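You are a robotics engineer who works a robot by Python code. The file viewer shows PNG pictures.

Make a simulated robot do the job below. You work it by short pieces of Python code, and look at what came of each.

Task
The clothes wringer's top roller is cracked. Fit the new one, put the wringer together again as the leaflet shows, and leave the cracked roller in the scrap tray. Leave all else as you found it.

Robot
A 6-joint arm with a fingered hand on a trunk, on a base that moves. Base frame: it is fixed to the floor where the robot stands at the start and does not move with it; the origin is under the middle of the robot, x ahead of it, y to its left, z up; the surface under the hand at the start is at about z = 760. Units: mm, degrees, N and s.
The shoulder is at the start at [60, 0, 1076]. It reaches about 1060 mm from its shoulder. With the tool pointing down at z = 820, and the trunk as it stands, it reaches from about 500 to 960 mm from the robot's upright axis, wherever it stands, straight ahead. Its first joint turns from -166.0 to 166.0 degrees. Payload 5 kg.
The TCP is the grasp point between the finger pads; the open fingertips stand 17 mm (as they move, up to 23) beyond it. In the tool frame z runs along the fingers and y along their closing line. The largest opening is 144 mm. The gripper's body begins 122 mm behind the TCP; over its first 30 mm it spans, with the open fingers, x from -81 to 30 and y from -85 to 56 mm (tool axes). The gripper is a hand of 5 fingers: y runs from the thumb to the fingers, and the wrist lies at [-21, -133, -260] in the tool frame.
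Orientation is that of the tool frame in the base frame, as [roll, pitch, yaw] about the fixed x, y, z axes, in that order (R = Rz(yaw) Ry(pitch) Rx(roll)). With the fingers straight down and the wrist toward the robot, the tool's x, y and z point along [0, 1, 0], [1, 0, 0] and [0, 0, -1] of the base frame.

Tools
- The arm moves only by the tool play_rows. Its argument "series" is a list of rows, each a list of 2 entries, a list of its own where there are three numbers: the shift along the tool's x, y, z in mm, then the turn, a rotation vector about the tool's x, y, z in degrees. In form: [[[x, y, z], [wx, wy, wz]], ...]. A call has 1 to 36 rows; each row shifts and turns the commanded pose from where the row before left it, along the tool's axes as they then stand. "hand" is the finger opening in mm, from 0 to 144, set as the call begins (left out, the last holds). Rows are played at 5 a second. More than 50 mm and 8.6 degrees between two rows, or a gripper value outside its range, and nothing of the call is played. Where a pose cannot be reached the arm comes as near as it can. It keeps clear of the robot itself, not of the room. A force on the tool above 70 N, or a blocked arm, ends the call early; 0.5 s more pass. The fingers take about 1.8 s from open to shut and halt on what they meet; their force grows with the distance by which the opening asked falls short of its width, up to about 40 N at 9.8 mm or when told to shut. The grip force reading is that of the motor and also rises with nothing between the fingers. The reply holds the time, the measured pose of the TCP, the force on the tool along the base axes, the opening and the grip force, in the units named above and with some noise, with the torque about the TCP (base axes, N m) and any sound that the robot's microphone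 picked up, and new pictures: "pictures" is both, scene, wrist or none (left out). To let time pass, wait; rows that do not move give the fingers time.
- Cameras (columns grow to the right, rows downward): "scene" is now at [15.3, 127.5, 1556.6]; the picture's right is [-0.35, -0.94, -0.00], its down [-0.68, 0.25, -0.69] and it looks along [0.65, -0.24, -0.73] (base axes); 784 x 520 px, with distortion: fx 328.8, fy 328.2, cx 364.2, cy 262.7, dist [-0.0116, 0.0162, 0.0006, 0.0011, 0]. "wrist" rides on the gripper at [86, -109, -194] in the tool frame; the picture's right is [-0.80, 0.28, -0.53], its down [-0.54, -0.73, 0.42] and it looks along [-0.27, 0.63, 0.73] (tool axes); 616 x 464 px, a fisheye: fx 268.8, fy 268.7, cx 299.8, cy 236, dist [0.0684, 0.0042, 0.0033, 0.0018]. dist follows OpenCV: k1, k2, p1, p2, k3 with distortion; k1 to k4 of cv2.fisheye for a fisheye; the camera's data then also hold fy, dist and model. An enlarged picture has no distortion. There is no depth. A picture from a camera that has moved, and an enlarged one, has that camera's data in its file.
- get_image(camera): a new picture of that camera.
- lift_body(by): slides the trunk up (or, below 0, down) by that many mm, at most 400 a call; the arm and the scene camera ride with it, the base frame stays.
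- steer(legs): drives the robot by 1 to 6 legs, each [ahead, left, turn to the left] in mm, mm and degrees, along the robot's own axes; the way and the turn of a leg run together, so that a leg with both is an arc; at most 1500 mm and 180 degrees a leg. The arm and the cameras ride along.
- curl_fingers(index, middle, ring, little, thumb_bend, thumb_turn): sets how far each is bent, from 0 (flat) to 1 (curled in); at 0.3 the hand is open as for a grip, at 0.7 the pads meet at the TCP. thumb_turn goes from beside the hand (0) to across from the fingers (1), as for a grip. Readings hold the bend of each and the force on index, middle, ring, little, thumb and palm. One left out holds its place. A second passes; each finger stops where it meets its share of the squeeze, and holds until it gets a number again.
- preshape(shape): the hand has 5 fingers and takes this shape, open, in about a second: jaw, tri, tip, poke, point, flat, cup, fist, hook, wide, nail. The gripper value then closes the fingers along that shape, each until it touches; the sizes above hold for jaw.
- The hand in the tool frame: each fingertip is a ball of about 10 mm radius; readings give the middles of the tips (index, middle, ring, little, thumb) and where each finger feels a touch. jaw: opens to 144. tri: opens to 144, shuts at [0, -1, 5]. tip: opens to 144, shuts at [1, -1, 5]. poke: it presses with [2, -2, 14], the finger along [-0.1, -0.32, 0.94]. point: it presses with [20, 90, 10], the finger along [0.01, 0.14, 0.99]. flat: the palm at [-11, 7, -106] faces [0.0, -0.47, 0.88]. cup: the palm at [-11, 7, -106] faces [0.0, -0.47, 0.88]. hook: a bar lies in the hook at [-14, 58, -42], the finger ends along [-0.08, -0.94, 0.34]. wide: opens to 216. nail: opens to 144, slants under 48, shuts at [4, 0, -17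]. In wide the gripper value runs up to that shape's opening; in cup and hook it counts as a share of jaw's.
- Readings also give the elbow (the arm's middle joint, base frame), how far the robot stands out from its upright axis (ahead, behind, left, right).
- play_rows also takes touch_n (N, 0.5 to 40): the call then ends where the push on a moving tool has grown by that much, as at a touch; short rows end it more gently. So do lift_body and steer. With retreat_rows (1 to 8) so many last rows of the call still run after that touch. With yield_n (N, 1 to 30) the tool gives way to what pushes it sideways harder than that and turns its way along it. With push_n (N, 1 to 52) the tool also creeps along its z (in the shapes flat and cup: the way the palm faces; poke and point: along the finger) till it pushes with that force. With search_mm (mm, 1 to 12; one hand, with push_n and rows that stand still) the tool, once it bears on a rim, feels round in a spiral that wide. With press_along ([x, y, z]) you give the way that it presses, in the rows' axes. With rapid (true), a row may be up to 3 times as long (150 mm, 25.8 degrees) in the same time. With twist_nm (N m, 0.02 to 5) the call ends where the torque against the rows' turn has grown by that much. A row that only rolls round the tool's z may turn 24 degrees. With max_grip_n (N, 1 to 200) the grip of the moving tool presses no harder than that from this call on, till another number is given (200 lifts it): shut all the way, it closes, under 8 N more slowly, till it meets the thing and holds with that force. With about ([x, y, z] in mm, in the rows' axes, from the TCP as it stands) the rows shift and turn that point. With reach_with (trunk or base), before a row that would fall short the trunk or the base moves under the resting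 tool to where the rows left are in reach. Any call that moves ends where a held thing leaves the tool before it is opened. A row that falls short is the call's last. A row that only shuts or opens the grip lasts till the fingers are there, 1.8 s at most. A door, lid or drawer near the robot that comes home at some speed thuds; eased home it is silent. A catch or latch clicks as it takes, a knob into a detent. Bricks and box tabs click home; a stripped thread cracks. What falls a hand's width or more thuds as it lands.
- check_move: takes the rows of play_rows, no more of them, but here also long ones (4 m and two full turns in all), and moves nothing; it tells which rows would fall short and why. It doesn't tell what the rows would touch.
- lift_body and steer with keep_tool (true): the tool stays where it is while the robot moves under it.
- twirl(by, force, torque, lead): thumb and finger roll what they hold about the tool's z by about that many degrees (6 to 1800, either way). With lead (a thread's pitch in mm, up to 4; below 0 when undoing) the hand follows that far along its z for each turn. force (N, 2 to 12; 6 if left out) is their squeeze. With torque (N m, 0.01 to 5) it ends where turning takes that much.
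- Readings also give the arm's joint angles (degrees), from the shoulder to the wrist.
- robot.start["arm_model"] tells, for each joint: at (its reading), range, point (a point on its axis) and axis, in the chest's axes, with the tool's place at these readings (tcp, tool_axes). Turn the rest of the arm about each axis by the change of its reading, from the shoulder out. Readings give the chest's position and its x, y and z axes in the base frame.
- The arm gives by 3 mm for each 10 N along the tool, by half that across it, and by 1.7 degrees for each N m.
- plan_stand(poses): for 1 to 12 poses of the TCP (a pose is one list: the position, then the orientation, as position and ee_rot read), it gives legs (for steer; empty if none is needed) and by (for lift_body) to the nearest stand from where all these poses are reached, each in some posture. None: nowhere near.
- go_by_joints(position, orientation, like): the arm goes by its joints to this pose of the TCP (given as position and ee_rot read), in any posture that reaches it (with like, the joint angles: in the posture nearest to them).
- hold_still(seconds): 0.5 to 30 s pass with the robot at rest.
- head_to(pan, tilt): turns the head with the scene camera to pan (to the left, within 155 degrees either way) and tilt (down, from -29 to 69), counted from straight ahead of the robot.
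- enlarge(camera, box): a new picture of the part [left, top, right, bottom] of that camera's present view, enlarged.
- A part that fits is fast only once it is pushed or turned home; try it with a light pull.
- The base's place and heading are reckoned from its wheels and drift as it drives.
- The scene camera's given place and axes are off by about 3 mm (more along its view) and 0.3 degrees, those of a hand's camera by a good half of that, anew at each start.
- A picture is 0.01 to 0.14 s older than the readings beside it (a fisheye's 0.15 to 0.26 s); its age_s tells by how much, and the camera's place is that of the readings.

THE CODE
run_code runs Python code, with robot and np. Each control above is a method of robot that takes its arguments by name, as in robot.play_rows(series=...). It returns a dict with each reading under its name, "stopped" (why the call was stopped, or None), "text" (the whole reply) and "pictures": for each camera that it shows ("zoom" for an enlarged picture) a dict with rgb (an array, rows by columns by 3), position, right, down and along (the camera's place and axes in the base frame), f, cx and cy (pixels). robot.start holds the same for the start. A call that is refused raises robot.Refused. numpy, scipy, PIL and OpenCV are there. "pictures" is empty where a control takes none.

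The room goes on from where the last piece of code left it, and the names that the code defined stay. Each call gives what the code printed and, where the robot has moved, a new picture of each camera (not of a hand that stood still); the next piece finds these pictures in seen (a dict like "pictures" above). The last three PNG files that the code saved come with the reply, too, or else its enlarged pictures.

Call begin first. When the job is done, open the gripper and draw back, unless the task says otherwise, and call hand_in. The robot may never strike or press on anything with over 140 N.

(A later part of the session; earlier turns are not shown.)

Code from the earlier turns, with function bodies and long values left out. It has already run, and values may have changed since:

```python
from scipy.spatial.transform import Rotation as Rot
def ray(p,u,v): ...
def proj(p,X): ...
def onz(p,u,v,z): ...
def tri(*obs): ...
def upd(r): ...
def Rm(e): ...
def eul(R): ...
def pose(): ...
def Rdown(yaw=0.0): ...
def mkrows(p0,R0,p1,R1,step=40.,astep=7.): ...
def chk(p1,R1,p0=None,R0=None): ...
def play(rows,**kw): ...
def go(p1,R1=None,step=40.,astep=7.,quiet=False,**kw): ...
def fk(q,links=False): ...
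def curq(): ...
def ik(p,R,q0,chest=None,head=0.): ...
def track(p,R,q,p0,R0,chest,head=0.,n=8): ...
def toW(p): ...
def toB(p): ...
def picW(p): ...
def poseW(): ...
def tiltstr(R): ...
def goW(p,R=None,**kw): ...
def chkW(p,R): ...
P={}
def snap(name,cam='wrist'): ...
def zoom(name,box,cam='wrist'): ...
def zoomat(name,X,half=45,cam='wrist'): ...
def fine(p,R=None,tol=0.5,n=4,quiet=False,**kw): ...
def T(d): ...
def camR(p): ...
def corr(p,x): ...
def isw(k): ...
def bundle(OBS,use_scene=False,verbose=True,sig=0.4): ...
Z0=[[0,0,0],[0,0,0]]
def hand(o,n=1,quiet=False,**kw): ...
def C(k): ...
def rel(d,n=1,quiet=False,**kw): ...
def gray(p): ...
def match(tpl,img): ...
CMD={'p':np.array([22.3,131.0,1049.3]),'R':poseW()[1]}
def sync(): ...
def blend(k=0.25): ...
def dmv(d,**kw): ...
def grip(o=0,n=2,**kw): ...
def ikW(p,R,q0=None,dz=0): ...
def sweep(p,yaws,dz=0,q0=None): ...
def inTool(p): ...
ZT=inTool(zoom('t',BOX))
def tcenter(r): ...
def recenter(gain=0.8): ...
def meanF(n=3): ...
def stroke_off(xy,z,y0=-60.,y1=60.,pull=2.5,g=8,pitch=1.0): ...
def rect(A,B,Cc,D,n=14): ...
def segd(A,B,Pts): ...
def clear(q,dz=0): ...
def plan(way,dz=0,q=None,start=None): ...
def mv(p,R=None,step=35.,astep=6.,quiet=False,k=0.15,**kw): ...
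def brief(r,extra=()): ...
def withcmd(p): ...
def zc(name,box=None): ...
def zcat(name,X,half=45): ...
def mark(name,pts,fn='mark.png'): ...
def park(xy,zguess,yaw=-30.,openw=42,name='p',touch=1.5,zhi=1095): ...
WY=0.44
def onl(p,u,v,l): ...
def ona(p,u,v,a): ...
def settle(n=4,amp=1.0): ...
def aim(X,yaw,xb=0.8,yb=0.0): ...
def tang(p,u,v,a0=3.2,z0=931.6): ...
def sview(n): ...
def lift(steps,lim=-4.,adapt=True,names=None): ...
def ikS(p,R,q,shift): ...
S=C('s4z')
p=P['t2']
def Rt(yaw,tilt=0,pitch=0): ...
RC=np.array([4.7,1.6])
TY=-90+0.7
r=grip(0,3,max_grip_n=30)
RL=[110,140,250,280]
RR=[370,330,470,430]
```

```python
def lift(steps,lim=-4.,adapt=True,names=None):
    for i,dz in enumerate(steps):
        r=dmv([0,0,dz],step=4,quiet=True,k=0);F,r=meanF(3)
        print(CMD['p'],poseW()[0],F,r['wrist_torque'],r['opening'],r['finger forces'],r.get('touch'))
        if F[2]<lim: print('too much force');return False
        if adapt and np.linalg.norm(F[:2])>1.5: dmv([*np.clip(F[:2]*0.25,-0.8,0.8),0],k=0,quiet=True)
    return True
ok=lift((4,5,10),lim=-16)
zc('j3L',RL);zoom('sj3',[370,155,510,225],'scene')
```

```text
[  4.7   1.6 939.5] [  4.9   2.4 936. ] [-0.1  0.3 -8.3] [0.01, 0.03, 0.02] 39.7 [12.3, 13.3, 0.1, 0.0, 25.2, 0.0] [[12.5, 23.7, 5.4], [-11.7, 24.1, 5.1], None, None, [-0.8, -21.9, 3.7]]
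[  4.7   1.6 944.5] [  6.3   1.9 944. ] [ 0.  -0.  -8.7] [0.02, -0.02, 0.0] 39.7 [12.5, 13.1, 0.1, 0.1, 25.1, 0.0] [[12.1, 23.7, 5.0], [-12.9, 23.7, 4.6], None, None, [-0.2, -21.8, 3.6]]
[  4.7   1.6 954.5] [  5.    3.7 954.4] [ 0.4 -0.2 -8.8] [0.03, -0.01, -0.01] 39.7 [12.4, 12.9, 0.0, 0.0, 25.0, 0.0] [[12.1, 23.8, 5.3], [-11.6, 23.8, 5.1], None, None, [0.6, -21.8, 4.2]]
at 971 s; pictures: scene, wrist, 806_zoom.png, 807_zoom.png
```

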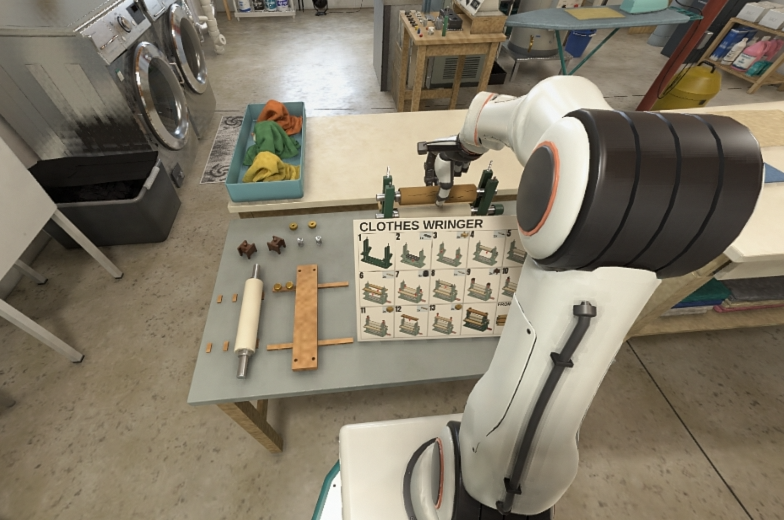

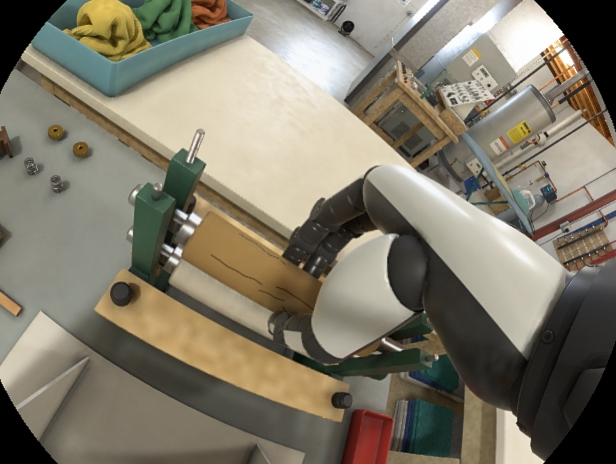

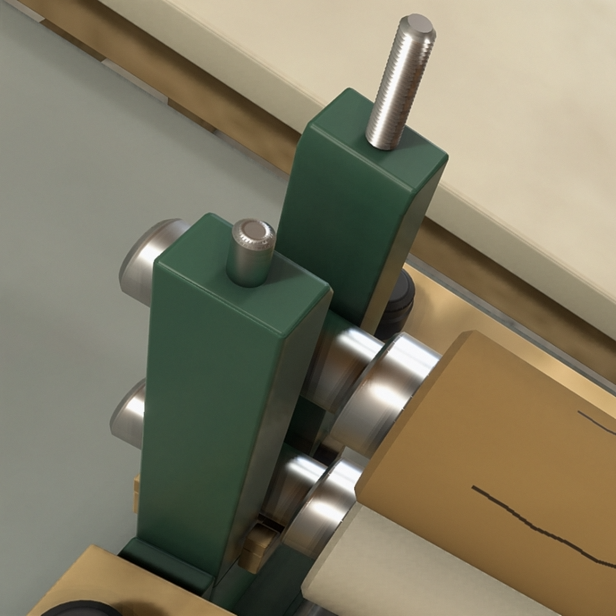

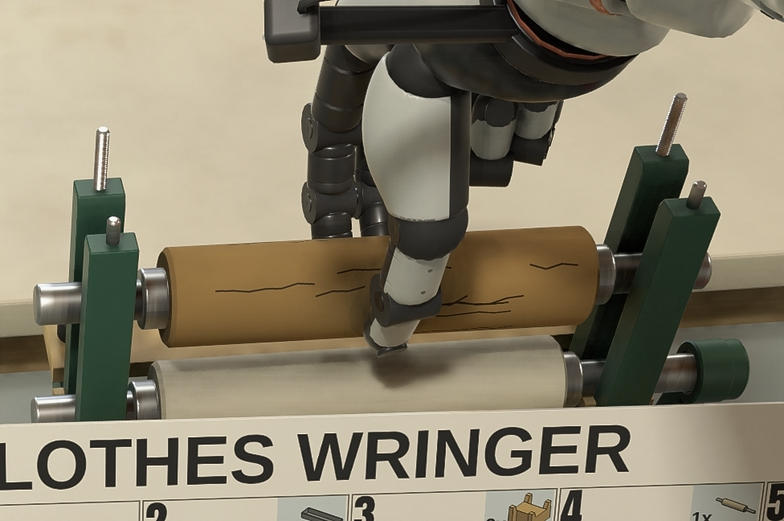

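```python
ok=lift((20,20,25),lim=-14);assert ok
zc('j4L',RL);zc('j4R',[340,310,440,410]);zoom('sj4',[370,130,530,225],'scene')
ok=lift((30,),lim=-14);assert ok
r=mv([*RC,1085],WY,step=10)
for p,y in [([-120,-280,1085],-60.),([-210,-308,1080],Rt(TY,20)),([-210,-308,900],Rt(TY,20)),([-210,-306,850],Rt(TY,20))]:
    r=mv(p,y,step=20,astep=4);assert not r['stopped']
P['k0']=withcmd(snap('k0'))
```

```text
[  4.7   1.6 974.5] [  4.2   0.8 974. ] [-0.5 -0.2 -8.8] [-0.02, 0.01, 0.08] 39.6 [12.3, 12.6, 0.0, 0.1, 24.9, 0.1] [[12.1, 23.7, 4.5], [-12.1, 24.2, 4.6], None, None, [0.5, -21.2, 4.3]]
[  4.7   1.6 994.5] [  3.9   1.9 992.6] [ 0.  -0.3 -8.8] [0.02, -0.02, 0.0] 39.6 [12.7, 12.4, 0.0, 0.0, 24.9, 0.0] [[12.7, 23.9, 4.8], [-11.7, 24.3, 5.2], None, None, [1.1, -22.6, 3.5]]
[   4.7    1.6 1019.5] [   4.1    2.9 1018.2] [-0.2  0.2 -8.7] [-0.01, 0.0, -0.03] 39.6 [12.5, 12.9, 0.1, 0.1, 24.9, 0.0] [[12.2, 23.9, 5.6], [-12.1, 23.5, 5.9], None, None, [0.2, -22.3, 3.7]]
[   4.7    1.6 1049.5] [   4.4    2.1 1047.8] [-0.   0.3 -9.1] [-0.01, 0.0, -0.01] 39.6 [12.6, 12.8, 0.0, 0.1, 25.0, 0.0] [[10.7, 23.1, 4.6], [-12.0, 23.4, 4.5], None, None, [-0.3, -22.1, 3.4]]
t=982 W=[   3.9    1.6 1084.7] yaw=0.2 z=(-0.002,-0.002) F=[-0.6  0.1 -8.5] T=[0.02, 0.02, 0.03] open=39.6 ff=[12.6, 12.8, 0.0, 0.0, 24.9, 0.0] | touch: [[11.8, 23.6, 5.2], [-11.4, 24.3, 5.1], None, None, [0.3, -22.6, 3.9]]
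t=986 W=[-121.3 -278.2 1084. ] yaw=-60.0 z=(0.003,0.002) F=[-0.4  0.2 -8.9] T=[0.01, -0.02, -0.02] open=39.4 ff=[13.2, 12.3, 0.0, 0.0, 25.0, 0.0] | touch: [[12.2, 23.2, 5.4], [-13.3, 22.9, 5.0], None, None, [0.2, -23.1, 3.5]]
t=988 W=[-211.4 -307.8 1080.5] yaw=-89.4 z=(0.004,0.344) F=[-0.7 -0.2 -9.4] T=[-0.01, -0.0, 0.01] open=39.4 ff=[14.0, 13.6, 0.0, 0.0, 24.2, 0.1] | touch: [[13.0, 22.7, 5.7], [-13.2, 23.7, 5.0], None, None, [-0.8, -22.2, 4.2]]
t=991 W=[-209.2 -306.6  900. ] yaw=-89.1 z=(-0.007,0.340) F=[ 0.1  0.6 -8.4] T=[-0.07, -0.02, -0.01] open=38.5 ff=[14.5, 13.3, 0.0, 0.0, 24.6, 0.0] | touch: [[13.0, 22.9, 5.0], [-13.2, 24.2, 5.5], None, None, [1.0, -21.6, 5.5]]
t=992 W=[-209.8 -306.1  849.6] yaw=-89.1 z=(-0.007,0.339) F=[ 0.5 -0.5 -7.8] T=[0.01, 0.02, 0.07] open=39.2 ff=[14.6, 13.2, 0.0, 0.0, 24.6, 0.1] | touch: [[13.3, 23.7, 4.6], [-12.8, 23.7, 4.9], None, None, [1.7, -22.3, 5.4]]
at 992 s; pictures: scene, wrist, 815_zoom.png, 816_zoom.png, 817_zoom.png
```

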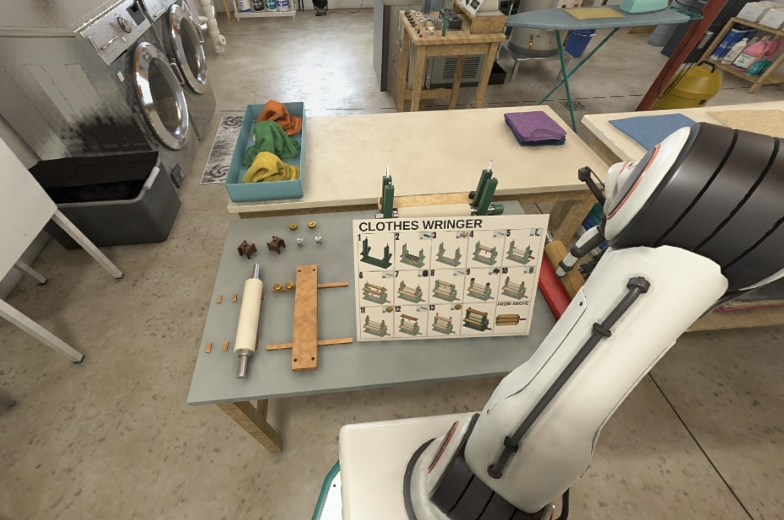

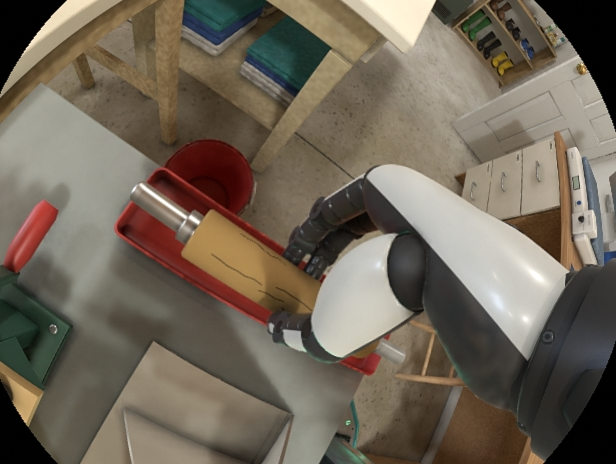

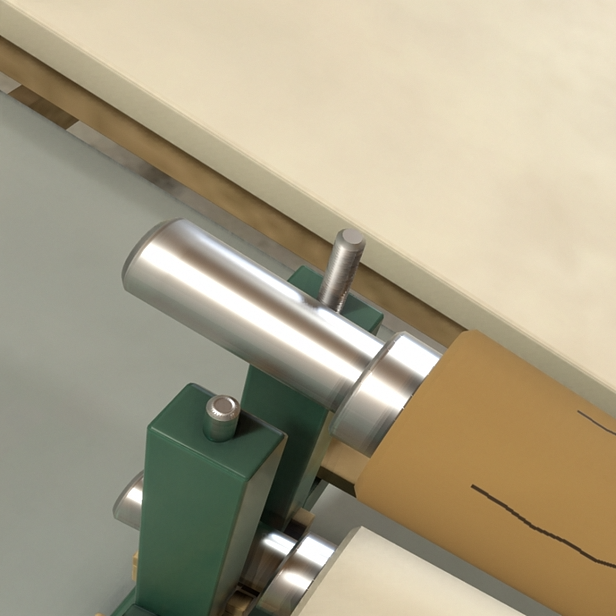

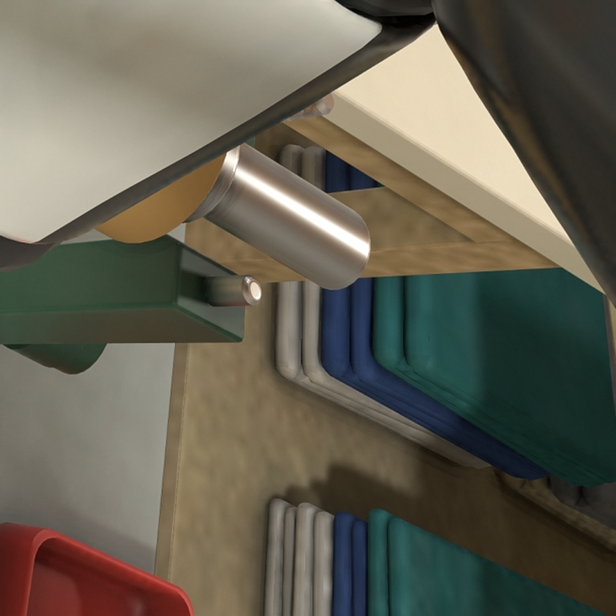

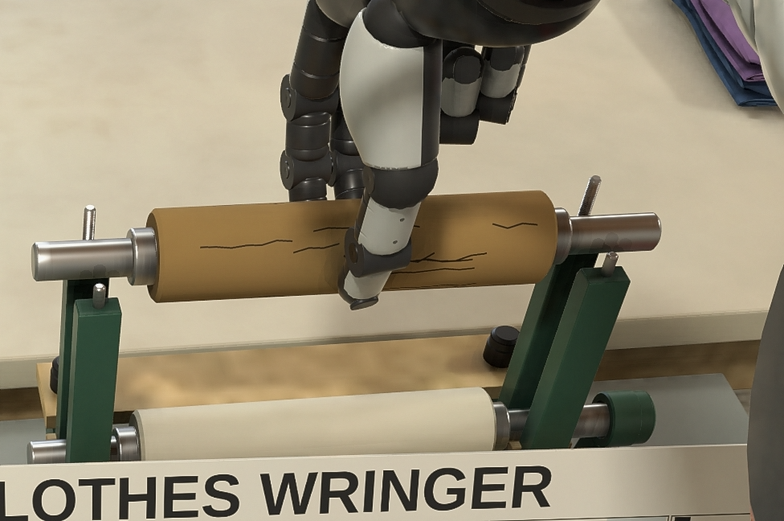

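```python
p=P['k0'];print(onz(p,114,229,787),onz(p,162,166,787),onz(p,373,376,787))
r=mv([-210.5,-305.5,818],Rt(TY,20),step=8,touch_n=4)
zc('k1',[105,150,265,310]);zc('k2',[335,310,435,410])
R=CMD['R'];print('ends',CMD['p']+R@[160,1,4],CMD['p']+R@[-160,1,4])
```

```text
[ -37.2 -269.9  787. ] [ -37.  -351.9  787. ] [-392.  -272.6  787. ]
t=994 W=[-210.  -305.6  817.5] yaw=-89.7 z=(-0.006,0.342) F=[ 0.3 -0.2 -7.7] T=[-0.02, 0.02, 0.0] open=39.6 ff=[14.3, 13.6, 0.0, 0.1, 24.7, 0.0] | touch: [[12.5, 24.3, 4.8], [-12.8, 23.9, 5.2], None, None, [0.4, -21.6, 3.9]]
ends [ -50.4 -303.3  813.7] [-370.4 -306.9  813.9]
at 994 s; pictures: scene, wrist, 828_zoom.png, 829_zoom.png
```

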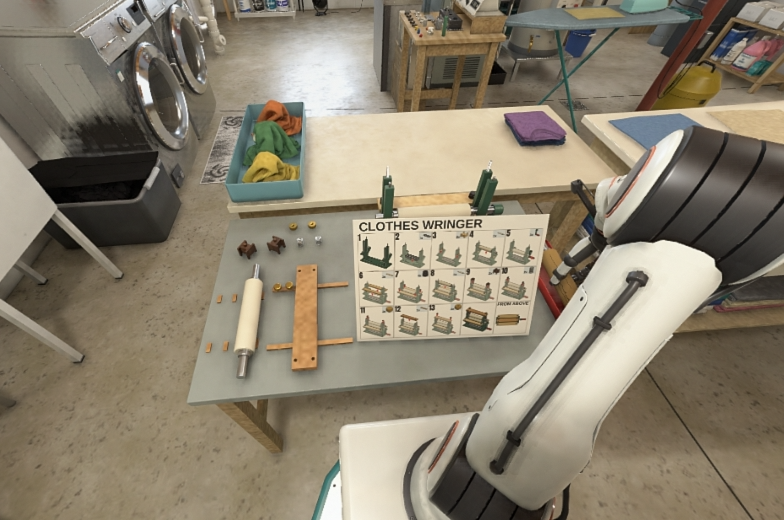

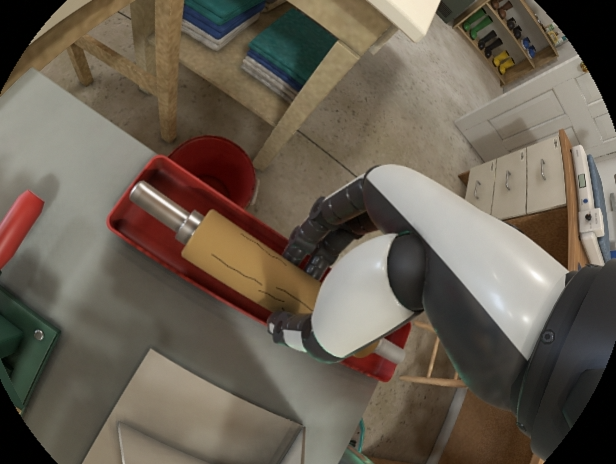

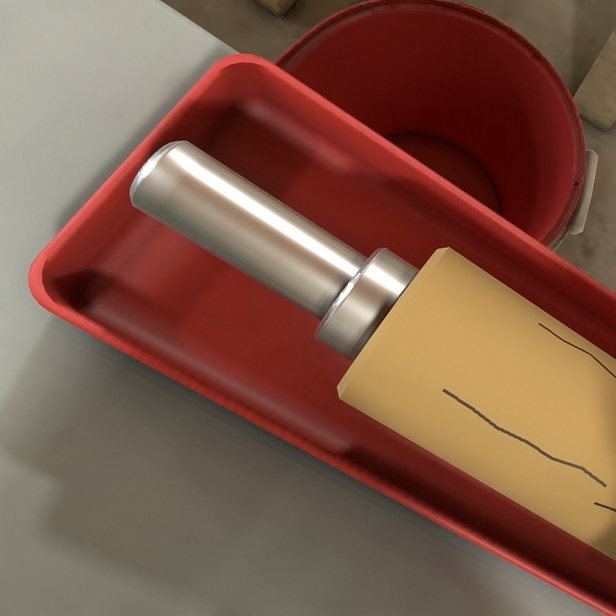

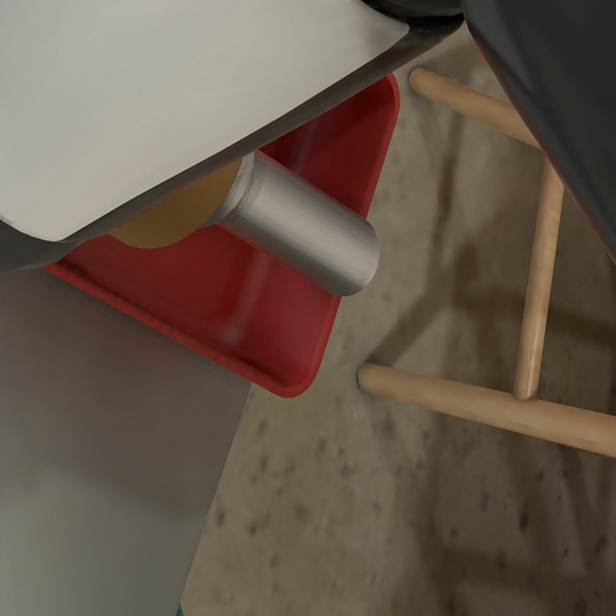

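```python
p=P['k1'];print('far inner',onz(p,135,168,787),onz(p,60,255,787),'left inner',onz(p,60,298,787),onz(p,400,478,787),'right inner',onz(p,270,70,787),onz(p,550,250,787),'shaft end',onz(p,158,172,814))
p=P['k2'];print('near inner',onz(p,320,345,787),onz(p,385,130,787),'left inner',onz(p,200,337,787),'shaft end',onz(p,356,258,814))
r=mv([-213,-303.5,810],Rt(TY,20),step=3,touch_n=3,k=0)
r=mv([-213,-303.5,786],Rt(TY,20),step=1,touch_n=2.5,k=0)
F,r=meanF();brief(r)
zc('k3',[105,150,265,310])
```

```text
far inner [ -38.2 -307.3  787. ] [ -39.1 -279.4  787. ] left inner [ -45.6 -270.6  787. ] [-137.8 -273.2  787. ] right inner [ -46.1 -350.1  787. ] [-136.9 -352.9  787. ] shaft end [ -51.6 -305.1  814. ]
near inner [-390.8 -285.   787. ] [-389.4 -340.3  787. ] left inner [-355.4 -272.8  787. ] shaft end [-364.4 -303.6  814. ]
t=995 W=[-212.6 -303.6  809.9] yaw=-89.6 z=(-0.004,0.340) F=[ 0.6  0.4 -7.6] T=[-0.04, 0.0, 0.0] open=39.6 ff=[14.3, 15.1, 0.0, 0.1, 25.0, 0.0] | touch: [[13.1, 24.0, 5.2], [-13.4, 25.3, 4.9], None, None, [-0.3, -22.3, 4.3]]
t=996 W=[-212.9 -304.1  809.9] yaw=-89.7 z=(-0.006,0.340) F=[ 0.7 -0.  -8.4] T=[-0.03, 0.01, -0.01] open=39.6 ff=[14.2, 15.0, 0.0, 0.0, 25.1, 0.0] STOP:stopped in row 2: the force on the tool changed by as much as was asked; the commanded pose now lies on the ro | touch: [[12.7, 24.3, 4.8], [-13.2, 24.9, 5.0], None, None, [-0.2, -21.9, 3.7]]
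t=996 W=[-213.  -303.6  809.7] yaw=-89.7 z=(-0.006,0.339) F=[-0.6  0.1 -6.9] T=[-0.07, 0.04, 0.02] open=39.6 ff=[14.2, 15.3, 0.0, 0.0, 25.0, 0.0] | mean force: [0.22, 0.35, -7.47] | touch: [[13.2, 23.1, 5.4], [-12.6, 26.2, 5.3], None, None, [0.5, -21.5, 4.1]]
at 996 s; pictures: scene, wrist, 834_zoom.png
```

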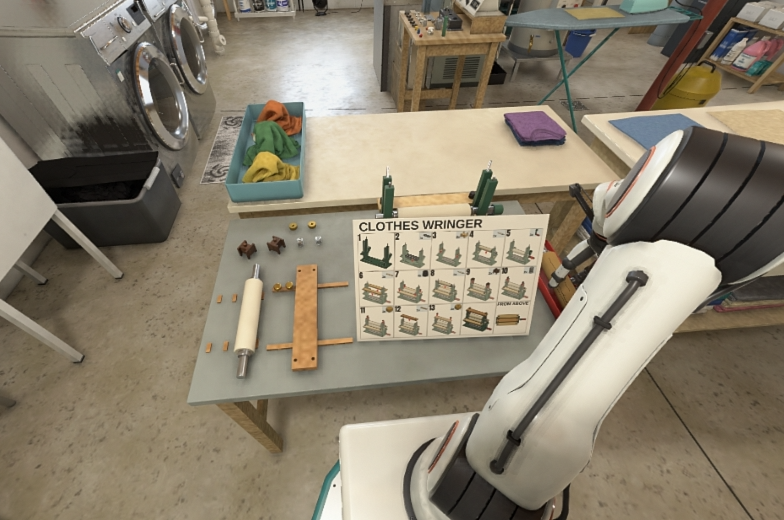

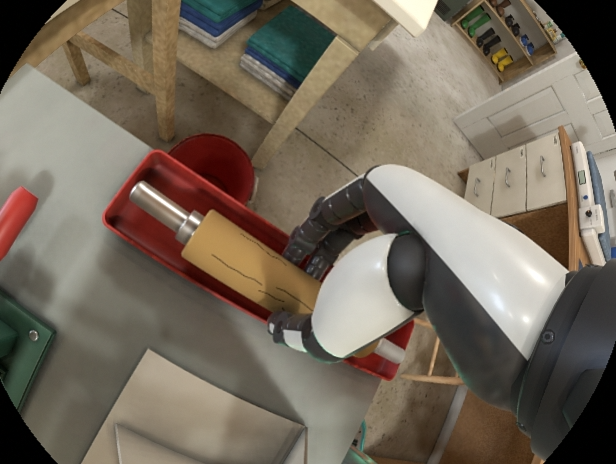

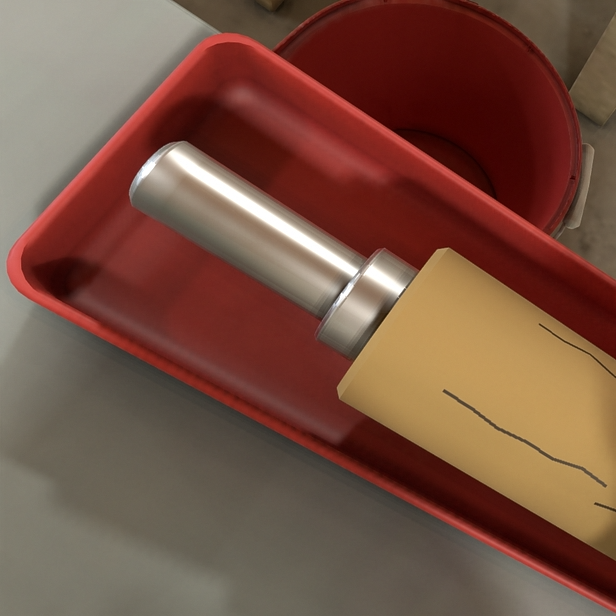

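```python
print('leaf TR',tri((P['t1'],179,214),(C('s4'),524,259)))
for t,z in ((12,800),(10,798)):
    q,e=ikW([-214,-300,z],Rt(TY,t));print(t,e,clear(q)['leaf'])
r=mv([-214,-303,816],Rt(TY,20),k=0,quiet=True)
r=mv([-214,-301,814],Rt(TY,12),astep=1.5,touch_n=3,k=0)
r=mv([-214,-301,788],Rt(TY,12),step=1,touch_n=2.5,k=0)
F,r=meanF();brief(r)
zoom('sk4',[500,150,640,330],'scene')
```

```text
leaf TR (array([-170.2, -190.9, 1022.5]), array([1., 1.]))
12 1.4232131180816123e-13 (11, 'cam')
10 2.502432948762964e-13 (3, 'cam')
t=998 W=[-215.3 -302.   813.4] yaw=-89.4 z=(-0.008,0.210) F=[ 0.3  0.7 -8. ] T=[-0.01, -0.01, 0.03] open=39.5 ff=[13.8, 13.3, 0.1, 0.0, 25.3, 0.1] | touch: [[13.5, 24.1, 4.9], [-12.6, 23.8, 4.6], None, None, [0.5, -21.9, 4.3]]
t=1002 W=[-214.  -300.6  803.3] yaw=-89.4 z=(-0.008,0.210) F=[ 0.   0.3 -8.9] T=[-0.02, -0.01, -0.03] open=39.6 ff=[13.4, 14.5, 0.0, 0.1, 25.4, 0.1] STOP:stopped in row 13: the force on the tool changed by as much as was asked; the commanded pose now lies on the r | touch: [[11.5, 24.2, 4.7], [-12.9, 23.8, 5.0], None, None, [0.4, -21.9, 4.3]]
t=1002 W=[-214.1 -300.3  803.1] yaw=-89.4 z=(-0.008,0.208) F=[ 0.4  0.9 -7. ] T=[-0.09, 0.02, 0.02] open=39.6 ff=[12.7, 16.1, 0.0, 0.0, 25.4, 0.0] | mean force: [-0.04, -0.03, -7.98] | touch: [[11.8, 23.5, 5.5], [-12.8, 23.5, 5.0], None, None, [-0.6, -21.9, 3.7]]
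at 1002 s; pictures: scene, wrist, 840_zoom.png
```

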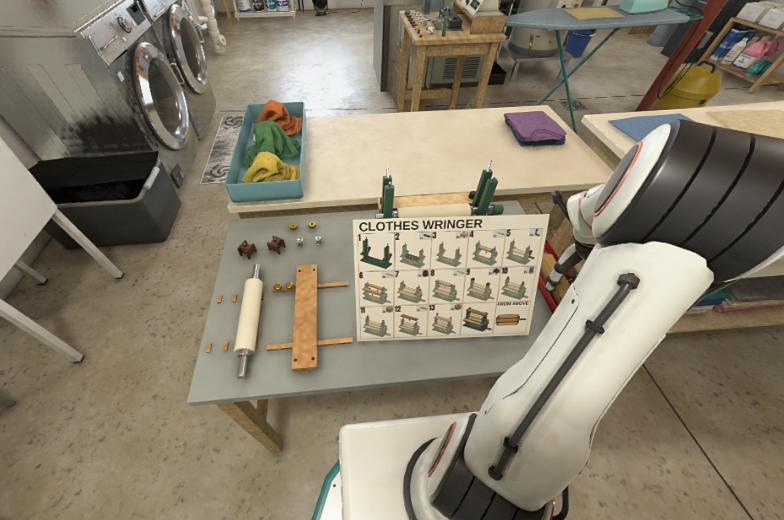

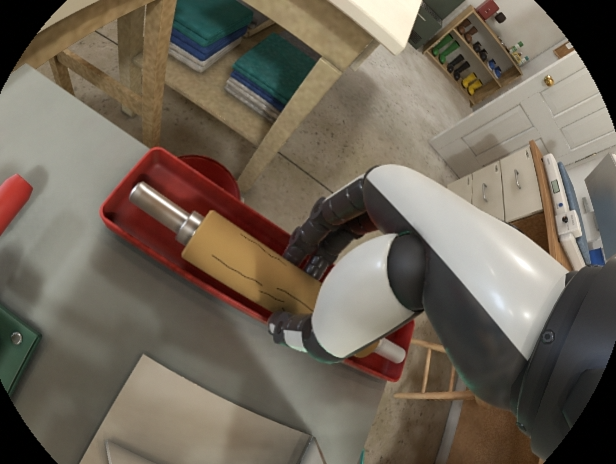

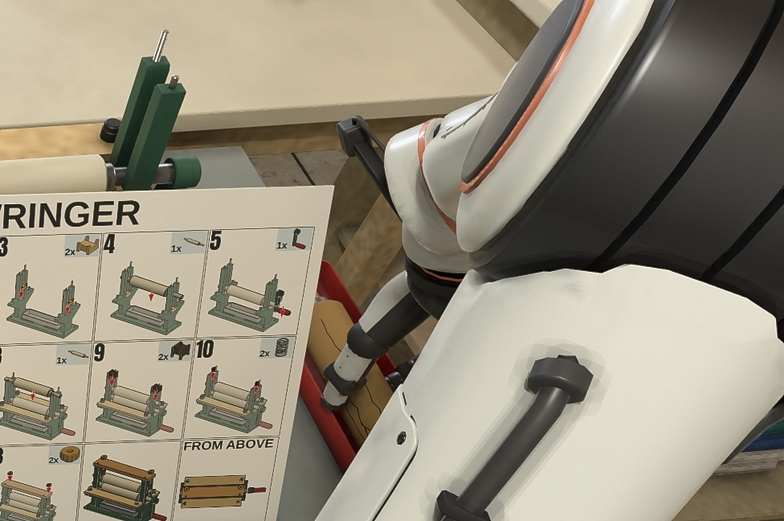

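```python
r=mv([-214,-298,804],Rt(TY,12),step=1,k=0)
r=mv([-214,-298,788],Rt(TY,12),step=0.8,touch_n=2.5,k=0)
F,r=meanF();brief(r,['bend'])
```

```text
t=1003 W=[-214.  -297.9  805.1] yaw=-89.4 z=(-0.006,0.213) F=[ 0.1 -0.5 -9.2] T=[-0.03, 0.0, -0.01] open=39.6 ff=[12.7, 14.7, 0.1, 0.0, 25.4, 0.0] | touch: [[11.8, 23.9, 5.0], [-12.9, 24.4, 4.3], None, None, [0.5, -21.9, 4.3]]
t=1005 W=[-214.8 -298.4  803.2] yaw=-89.5 z=(-0.005,0.211) F=[ 0.6 -0.3 -7.6] T=[-0.02, 0.02, 0.0] open=39.6 ff=[12.8, 15.2, 0.0, 0.1, 25.3, 0.1] STOP:stopped in row 5: the force on the tool changed by as much as was asked; the commanded pose now lies on the ro | touch: [[12.3, 22.8, 4.9], [-13.3, 23.7, 5.0], None, None, [-0.6, -22.6, 3.3]]
t=1005 W=[-214.8 -298.5  803.2] yaw=-89.6 z=(-0.005,0.211) F=[-0.7 -0.2 -8.4] T=[-0.03, -0.01, -0.03] open=38.9 ff=[12.6, 15.3, 0.1, 0.1, 25.2, 0.1] | mean force: [0.28, 0.0, -8.42] | touch: [[12.0, 24.8, 4.8], [-13.1, 24.5, 5.6], None, None, [0.9, -22.9, 4.3]] | bend: [0.59, 0.59, 1.0, 1.0, 0.6, 1.0]
at 1005 s; pictures: scene, wrist
```

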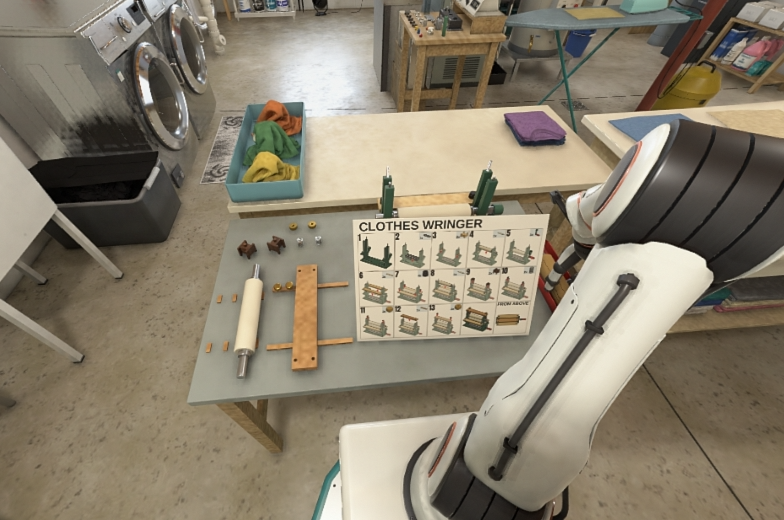

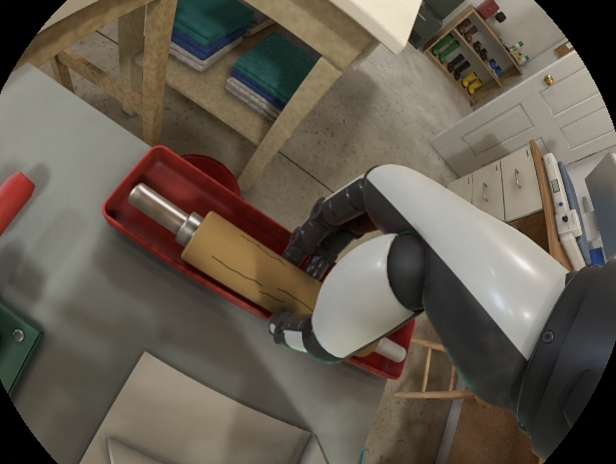

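```python
r=mv([-214,-301,803.8],Rt(TY,12),step=1,k=0)
for g in (14,9,6,4):
    r=upd(robot.play_rows(series=[Z0]*4,hand=0,max_grip_n=g));brief(r)
    if r['mean force'][2]>-4 or r['stopped']: break
r=hand(52,3)
print([k for k in r if 'sound' in k], r['text'][-300:])
```

```text
t=1006 W=[-214.2 -299.1  803. ] yaw=-89.5 z=(-0.005,0.211) F=[-0.1  0.7 -5.9] T=[-0.09, -0.01, -0.01] open=38.9 ff=[12.5, 17.1, 0.0, 0.1, 25.4, 0.0] | touch: [[11.5, 24.5, 5.4], [-13.1, 24.0, 5.8], None, None, [0.0, -21.9, 4.5]]
t=1008 W=[-214.6 -299.3  802.8] yaw=-89.6 z=(-0.007,0.210) F=[-1.  -0.8 -7.5] T=[-0.08, 0.02, -0.01] open=40.1 ff=[5.9, 8.9, 0.0, 0.0, 11.4, 0.1] | mean force: [-0.05, 0.2, -7.42] | touch: [[11.7, 22.7, 4.6], [-12.9, 23.6, 5.6], None, None, [-0.5, -23.3, 4.8]]
t=1009 W=[-214.5 -301.5  808.1] yaw=-89.4 z=(-0.004,0.210) F=[ 0.3 -0.4  3.3] T=[-0.01, -0.01, 0.01] open=36.2 ff=[1.4, 2.1, 0.1, 0.0, 2.6, 0.1] | mean force: [-0.04, -0.19, -2.23] | touch: [[12.4, 20.0, 9.4], [-12.2, 20.0, 9.3], None, None, [-0.5, -18.2, 9.0]]
t=1011 W=[-214.3 -301.5  807.8] yaw=-89.4 z=(-0.004,0.211) F=[-0.3 -0.3 -0.3] T=[-0.0, 0.06, 0.03] open=50.1 ff=[0.0, 0.0, 0.0, 0.1, 0.0, 0.0] | mean force: [-0.23, -0.22, 1.23] | fingertips: [[11.4, 36.1, 5.8], [-12.5, 36.3, 5.3], [-34.8, -10.0, -79.2], [-51.7, -10.9, -88.7], [-0.6, -36.6, 5.0]]
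[] 0.0, -20.0]
trunk travel left (down, up): [-434.0, 156.0]
robot x, y, heading: [147.2, -31.5, -12.1]
stands out: [576.0, 319.0, 319.0, 498.0]
chest position: [148.9, -33.9, 1024.1]
chest axes: [[0.9772, -0.2123, -0.0007], [0.2123, 0.9772, 0.0007], [0.0006, -0.0008, 1.0]]
head pan, tilt: [-5.1, 50.0]
at 1011 s; pictures: scene, wrist
```

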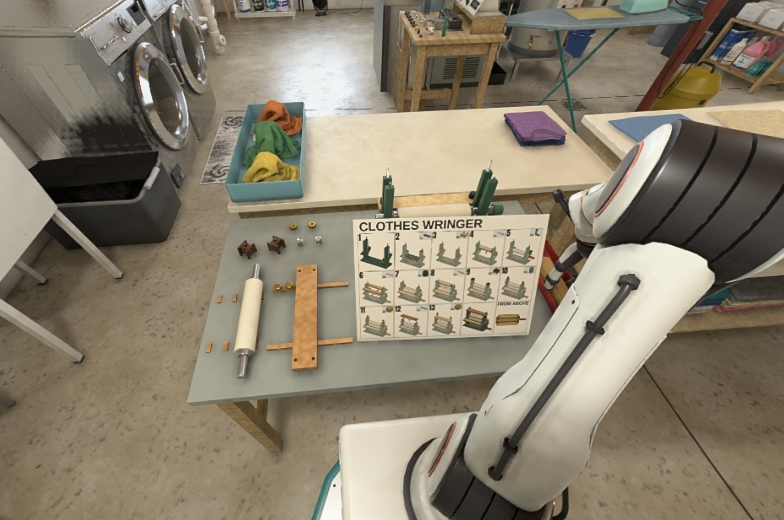

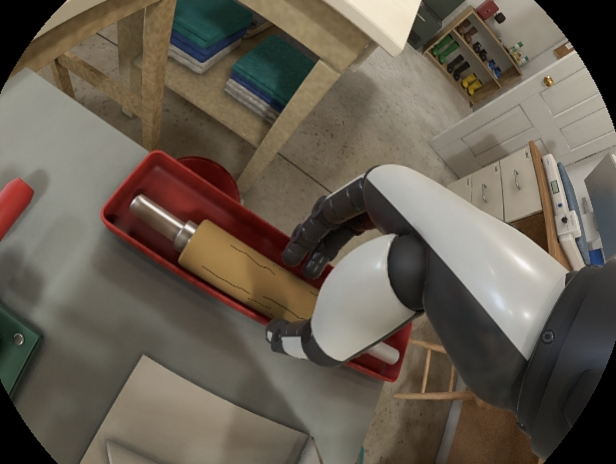

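```python
sync()
r=mv([-214,-312,850],Rt(TY,20),step=8,astep=2)
r=mv([-214,-315,1000],Rt(TY,20),quiet=True)
P['k5']=withcmd(snap('k5'));zcat('k6',[-210,-312,780],100)
way=[([-200,-310,1090],Rt(TY,20)),([-100,-150,1090],-45.),([-100,300,1090],-45.),([-200,450,1050],-65.),([-215,490,960],-88.),([-215,495,880],-90.)]
plan(way+[([-215,495,787],-90.)])
```

```text
t=1013 W=[-213.8 -312.3  846.1] yaw=-88.9 z=(-0.008,0.339) F=[ 0.9  0.4 -0.1] T=[0.04, 0.02, -0.03] open=50.1 ff=[0.1, 0.1, 0.1, 0.1, 0.0, 0.0]
[-200. -310. 1090.] yaw=-89.3 [ 42.8  16.7  74.9 -39.9  91.8  21. ] err 0.0 minJ6 83 {'leaf': (95, 'thumb'), 'wr': (196, 'thumb'), 'bin': (808, 'thumb')}
[-100. -150. 1090.] yaw=-45.0 [ 22.3   0.   99.3 -33.2  55.3  16.8] err 0.0 minJ6 55 {'leaf': (84, 'thumb'), 'wr': (119, 'palm'), 'bin': (631, 'cam')}
[-100.  300. 1090.] yaw=-45.0 [-33.7   8.5  89.5 -64.6  91.9  58.6] err 0.0 minJ6 58 {'leaf': (81, 'thumb'), 'wr': (119, 'palm'), 'bin': (409, 'palm')}
[-200.  450. 1050.] yaw=-65.0 [-52.6  22.2  77.  -74.7 122.2  75.8] err 0.0 minJ6 102 {'leaf': (121, 'palm'), 'wr': (192, 'palm'), 'bin': (418, 'palm')}
[-215.  490.  960.] yaw=-88.0 [-53.4  36.9  67.5 -71.6 132.8  92.6] err 0.0 minJ6 128 {'leaf': (189, 'palm'), 'wr': (303, 'palm'), 'bin': (416, 'cam')}
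[-215.  495.  880.] yaw=-90.0 [-53.4  41.7  71.  -62.7 121.2 104.8] err 0.0 minJ6 121 {'leaf': (199, 'palm'), 'wr': (318, 'palm'), 'bin': (373, 'cam')}
[-215.  495.  787.] yaw=-90.0 [-53.4  48.1  73.9 -55.7 108.5 115. ] err 0.0 minJ6 108 {'leaf': (193, 'palm'), 'wr': (307, 'palm'), 'bin': (343, 'cam')}
at 1015 s; pictures: scene, wrist, 855_zoom.png
```

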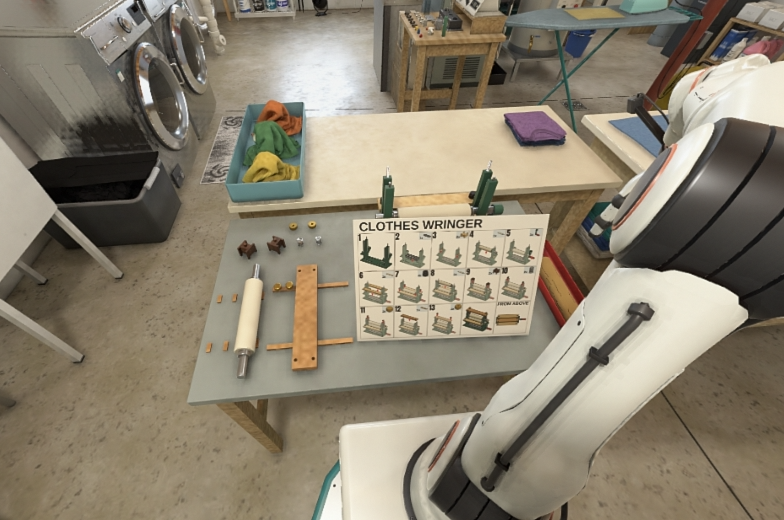

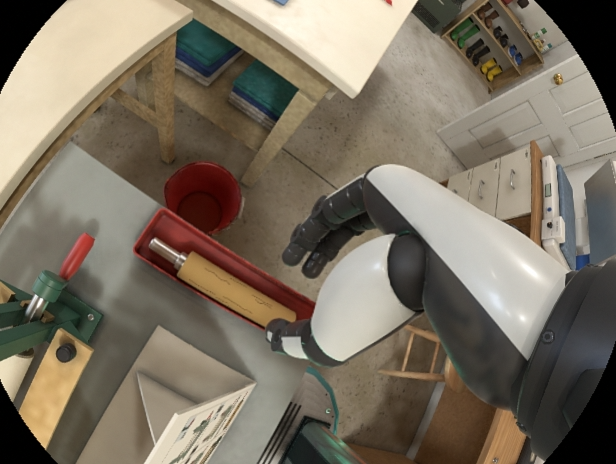

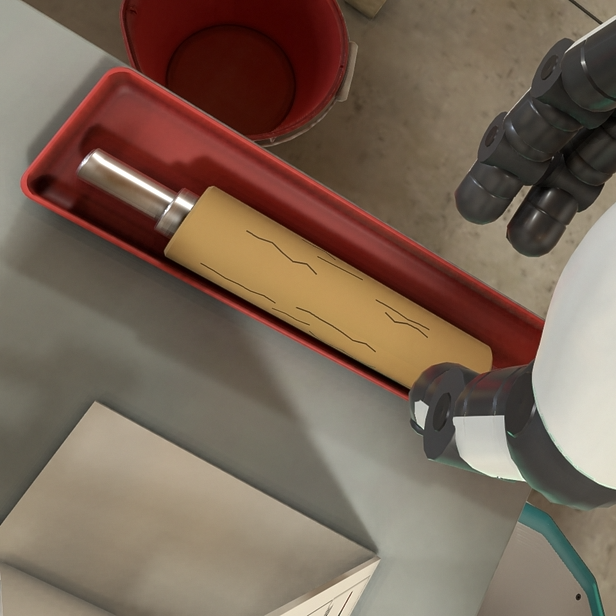

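```python
for p,y in way: r=mv(p,y,quiet=True)
hand(66,2,quiet=True);settle()
r=mv([-215,495,835],-90.,step=12,k=0)
P['l0']=withcmd(snap('l0'))
zcat('l1',[-85,495,783],55);zcat('l2',[-345,495,783],35)
```

```text
settle [ 0.8  0.5 -1.3] [0.03, 0.12, -0.1]
t=1031 W=[-216.9  495.7  834.5] yaw=-90.0 z=(-0.005,0.000) F=[0.6 0.2 1.4] T=[-0.03, 0.01, 0.02] open=63.2 ff=[0.0, 0.0, 0.0, 0.1, 0.0, 0.0]
at 1031 s; pictures: scene, wrist, 872_zoom.png, 874_zoom.png
```

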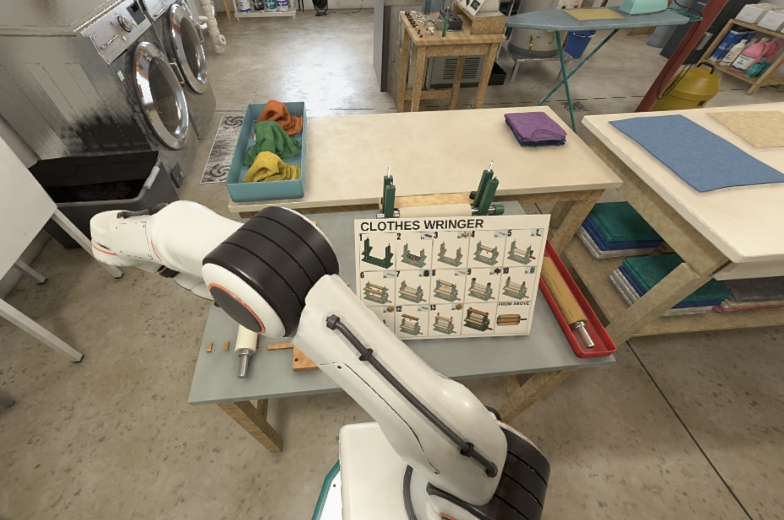

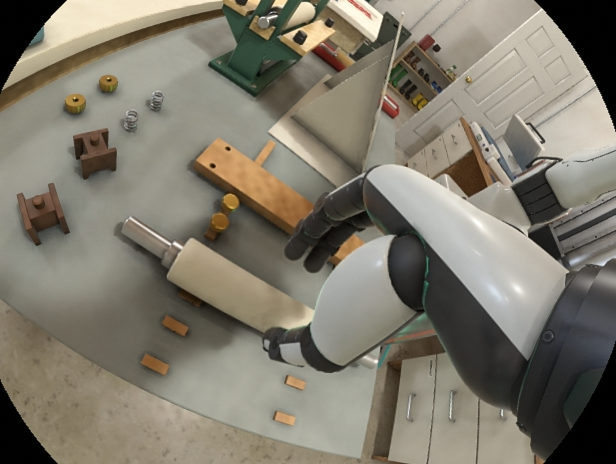

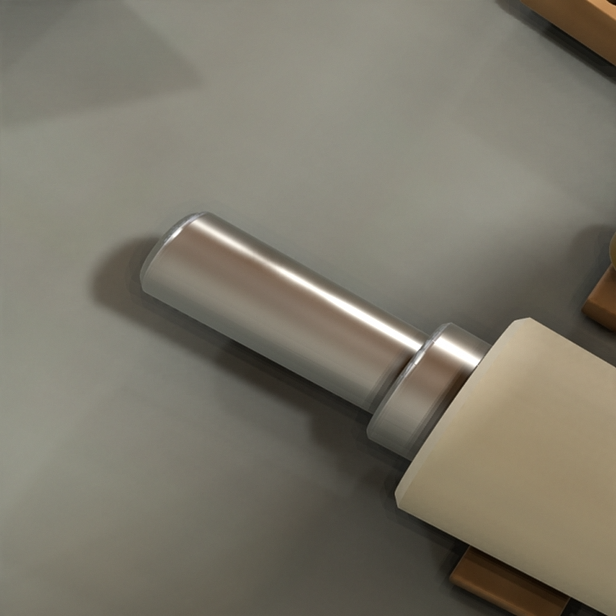

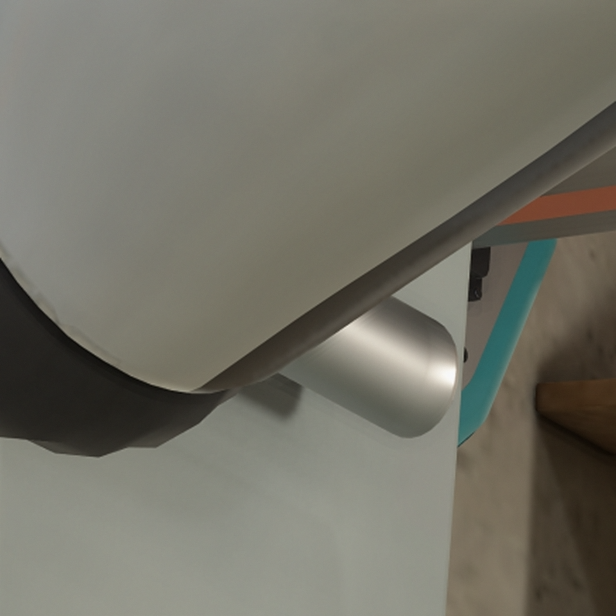

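```python
A=(onz(P['l1'],207,212,783)+onz(P['l1'],142,291,783))/2;B=(onz(P['l1'],529,317,783)+onz(P['l1'],397,506,783))/2;Cc=(onz(P['l2'],440,323,783)+onz(P['l2'],400,436,783))/2
print(A,B,Cc,np.degrees(np.arctan2(A[1]-Cc[1],A[0]-Cc[0])))
# same features of the old roller in the hand (tool frame)
def toolpic(p): 
    q=dict(p);q.update({k:ZT[k] for k in('position','right','down','along')});return q
t=toolpic(P['j4L']);print('old: shaft',(onz(t,183,218,4)+onz(t,123,291,4))/2,'body',(onz(t,470,330,4)+onz(t,357,499,4))/2)
t=toolpic(P['j4R']);print('old: other',(onz(t,356,212,4)+onz(t,330,289,4))/2)
```

```text
[-54.3 501.  783. ] [-115.2  499.3  783. ] [-373.1  497.1  783. ] 0.6935313186506779
old: shaft [157.5   0.4   4. ] body [97.4  1.3  4. ]
old: other [-158.     0.8    4. ]
at 1031 s; pictures: none, as the robot has not moved
```

```python
NY=-90+0.7
r=mv([-213,499.8,825],NY,k=0,quiet=True)
r=mv([-213,499.8,787],NY,step=5,touch_n=3,k=0)
zc('l3L',RL);zc('l3R',[340,310,440,410])
r=grip(0,3,max_grip_n=30)
zc('l4L',RL);zc('l4R',[340,310,440,410])
```

```text
t=1034 W=[-214.3  499.8  786.6] yaw=-89.4 z=(-0.005,-0.002) F=[-0.4  0.5 -1.3] T=[0.02, -0.02, 0.01] open=63.2 ff=[0.1, 0.0, 0.1, 0.1, 0.0, 0.0]
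t=1036 W=[-214.3  498.9  786.9] yaw=-89.4 z=(-0.005,-0.000) F=[0.5 1.5 0.4] T=[0.06, -0.04, -0.02] open=39.4 ff=[13.6, 13.1, 0.0, 0.0, 28.4, 0.1] | mean force: [0.13, 0.68, 0.21] | touch: [[12.0, 22.3, 4.0], [-11.3, 21.9, 5.0], None, None, [0.4, -24.5, 3.1]]
   tips [11.9, 29.0, 5.2] [-0.7, -31.5, 5.1]
at 1036 s; pictures: scene, wrist, 879_zoom.png, 881_zoom.png, 882_zoom.png
```

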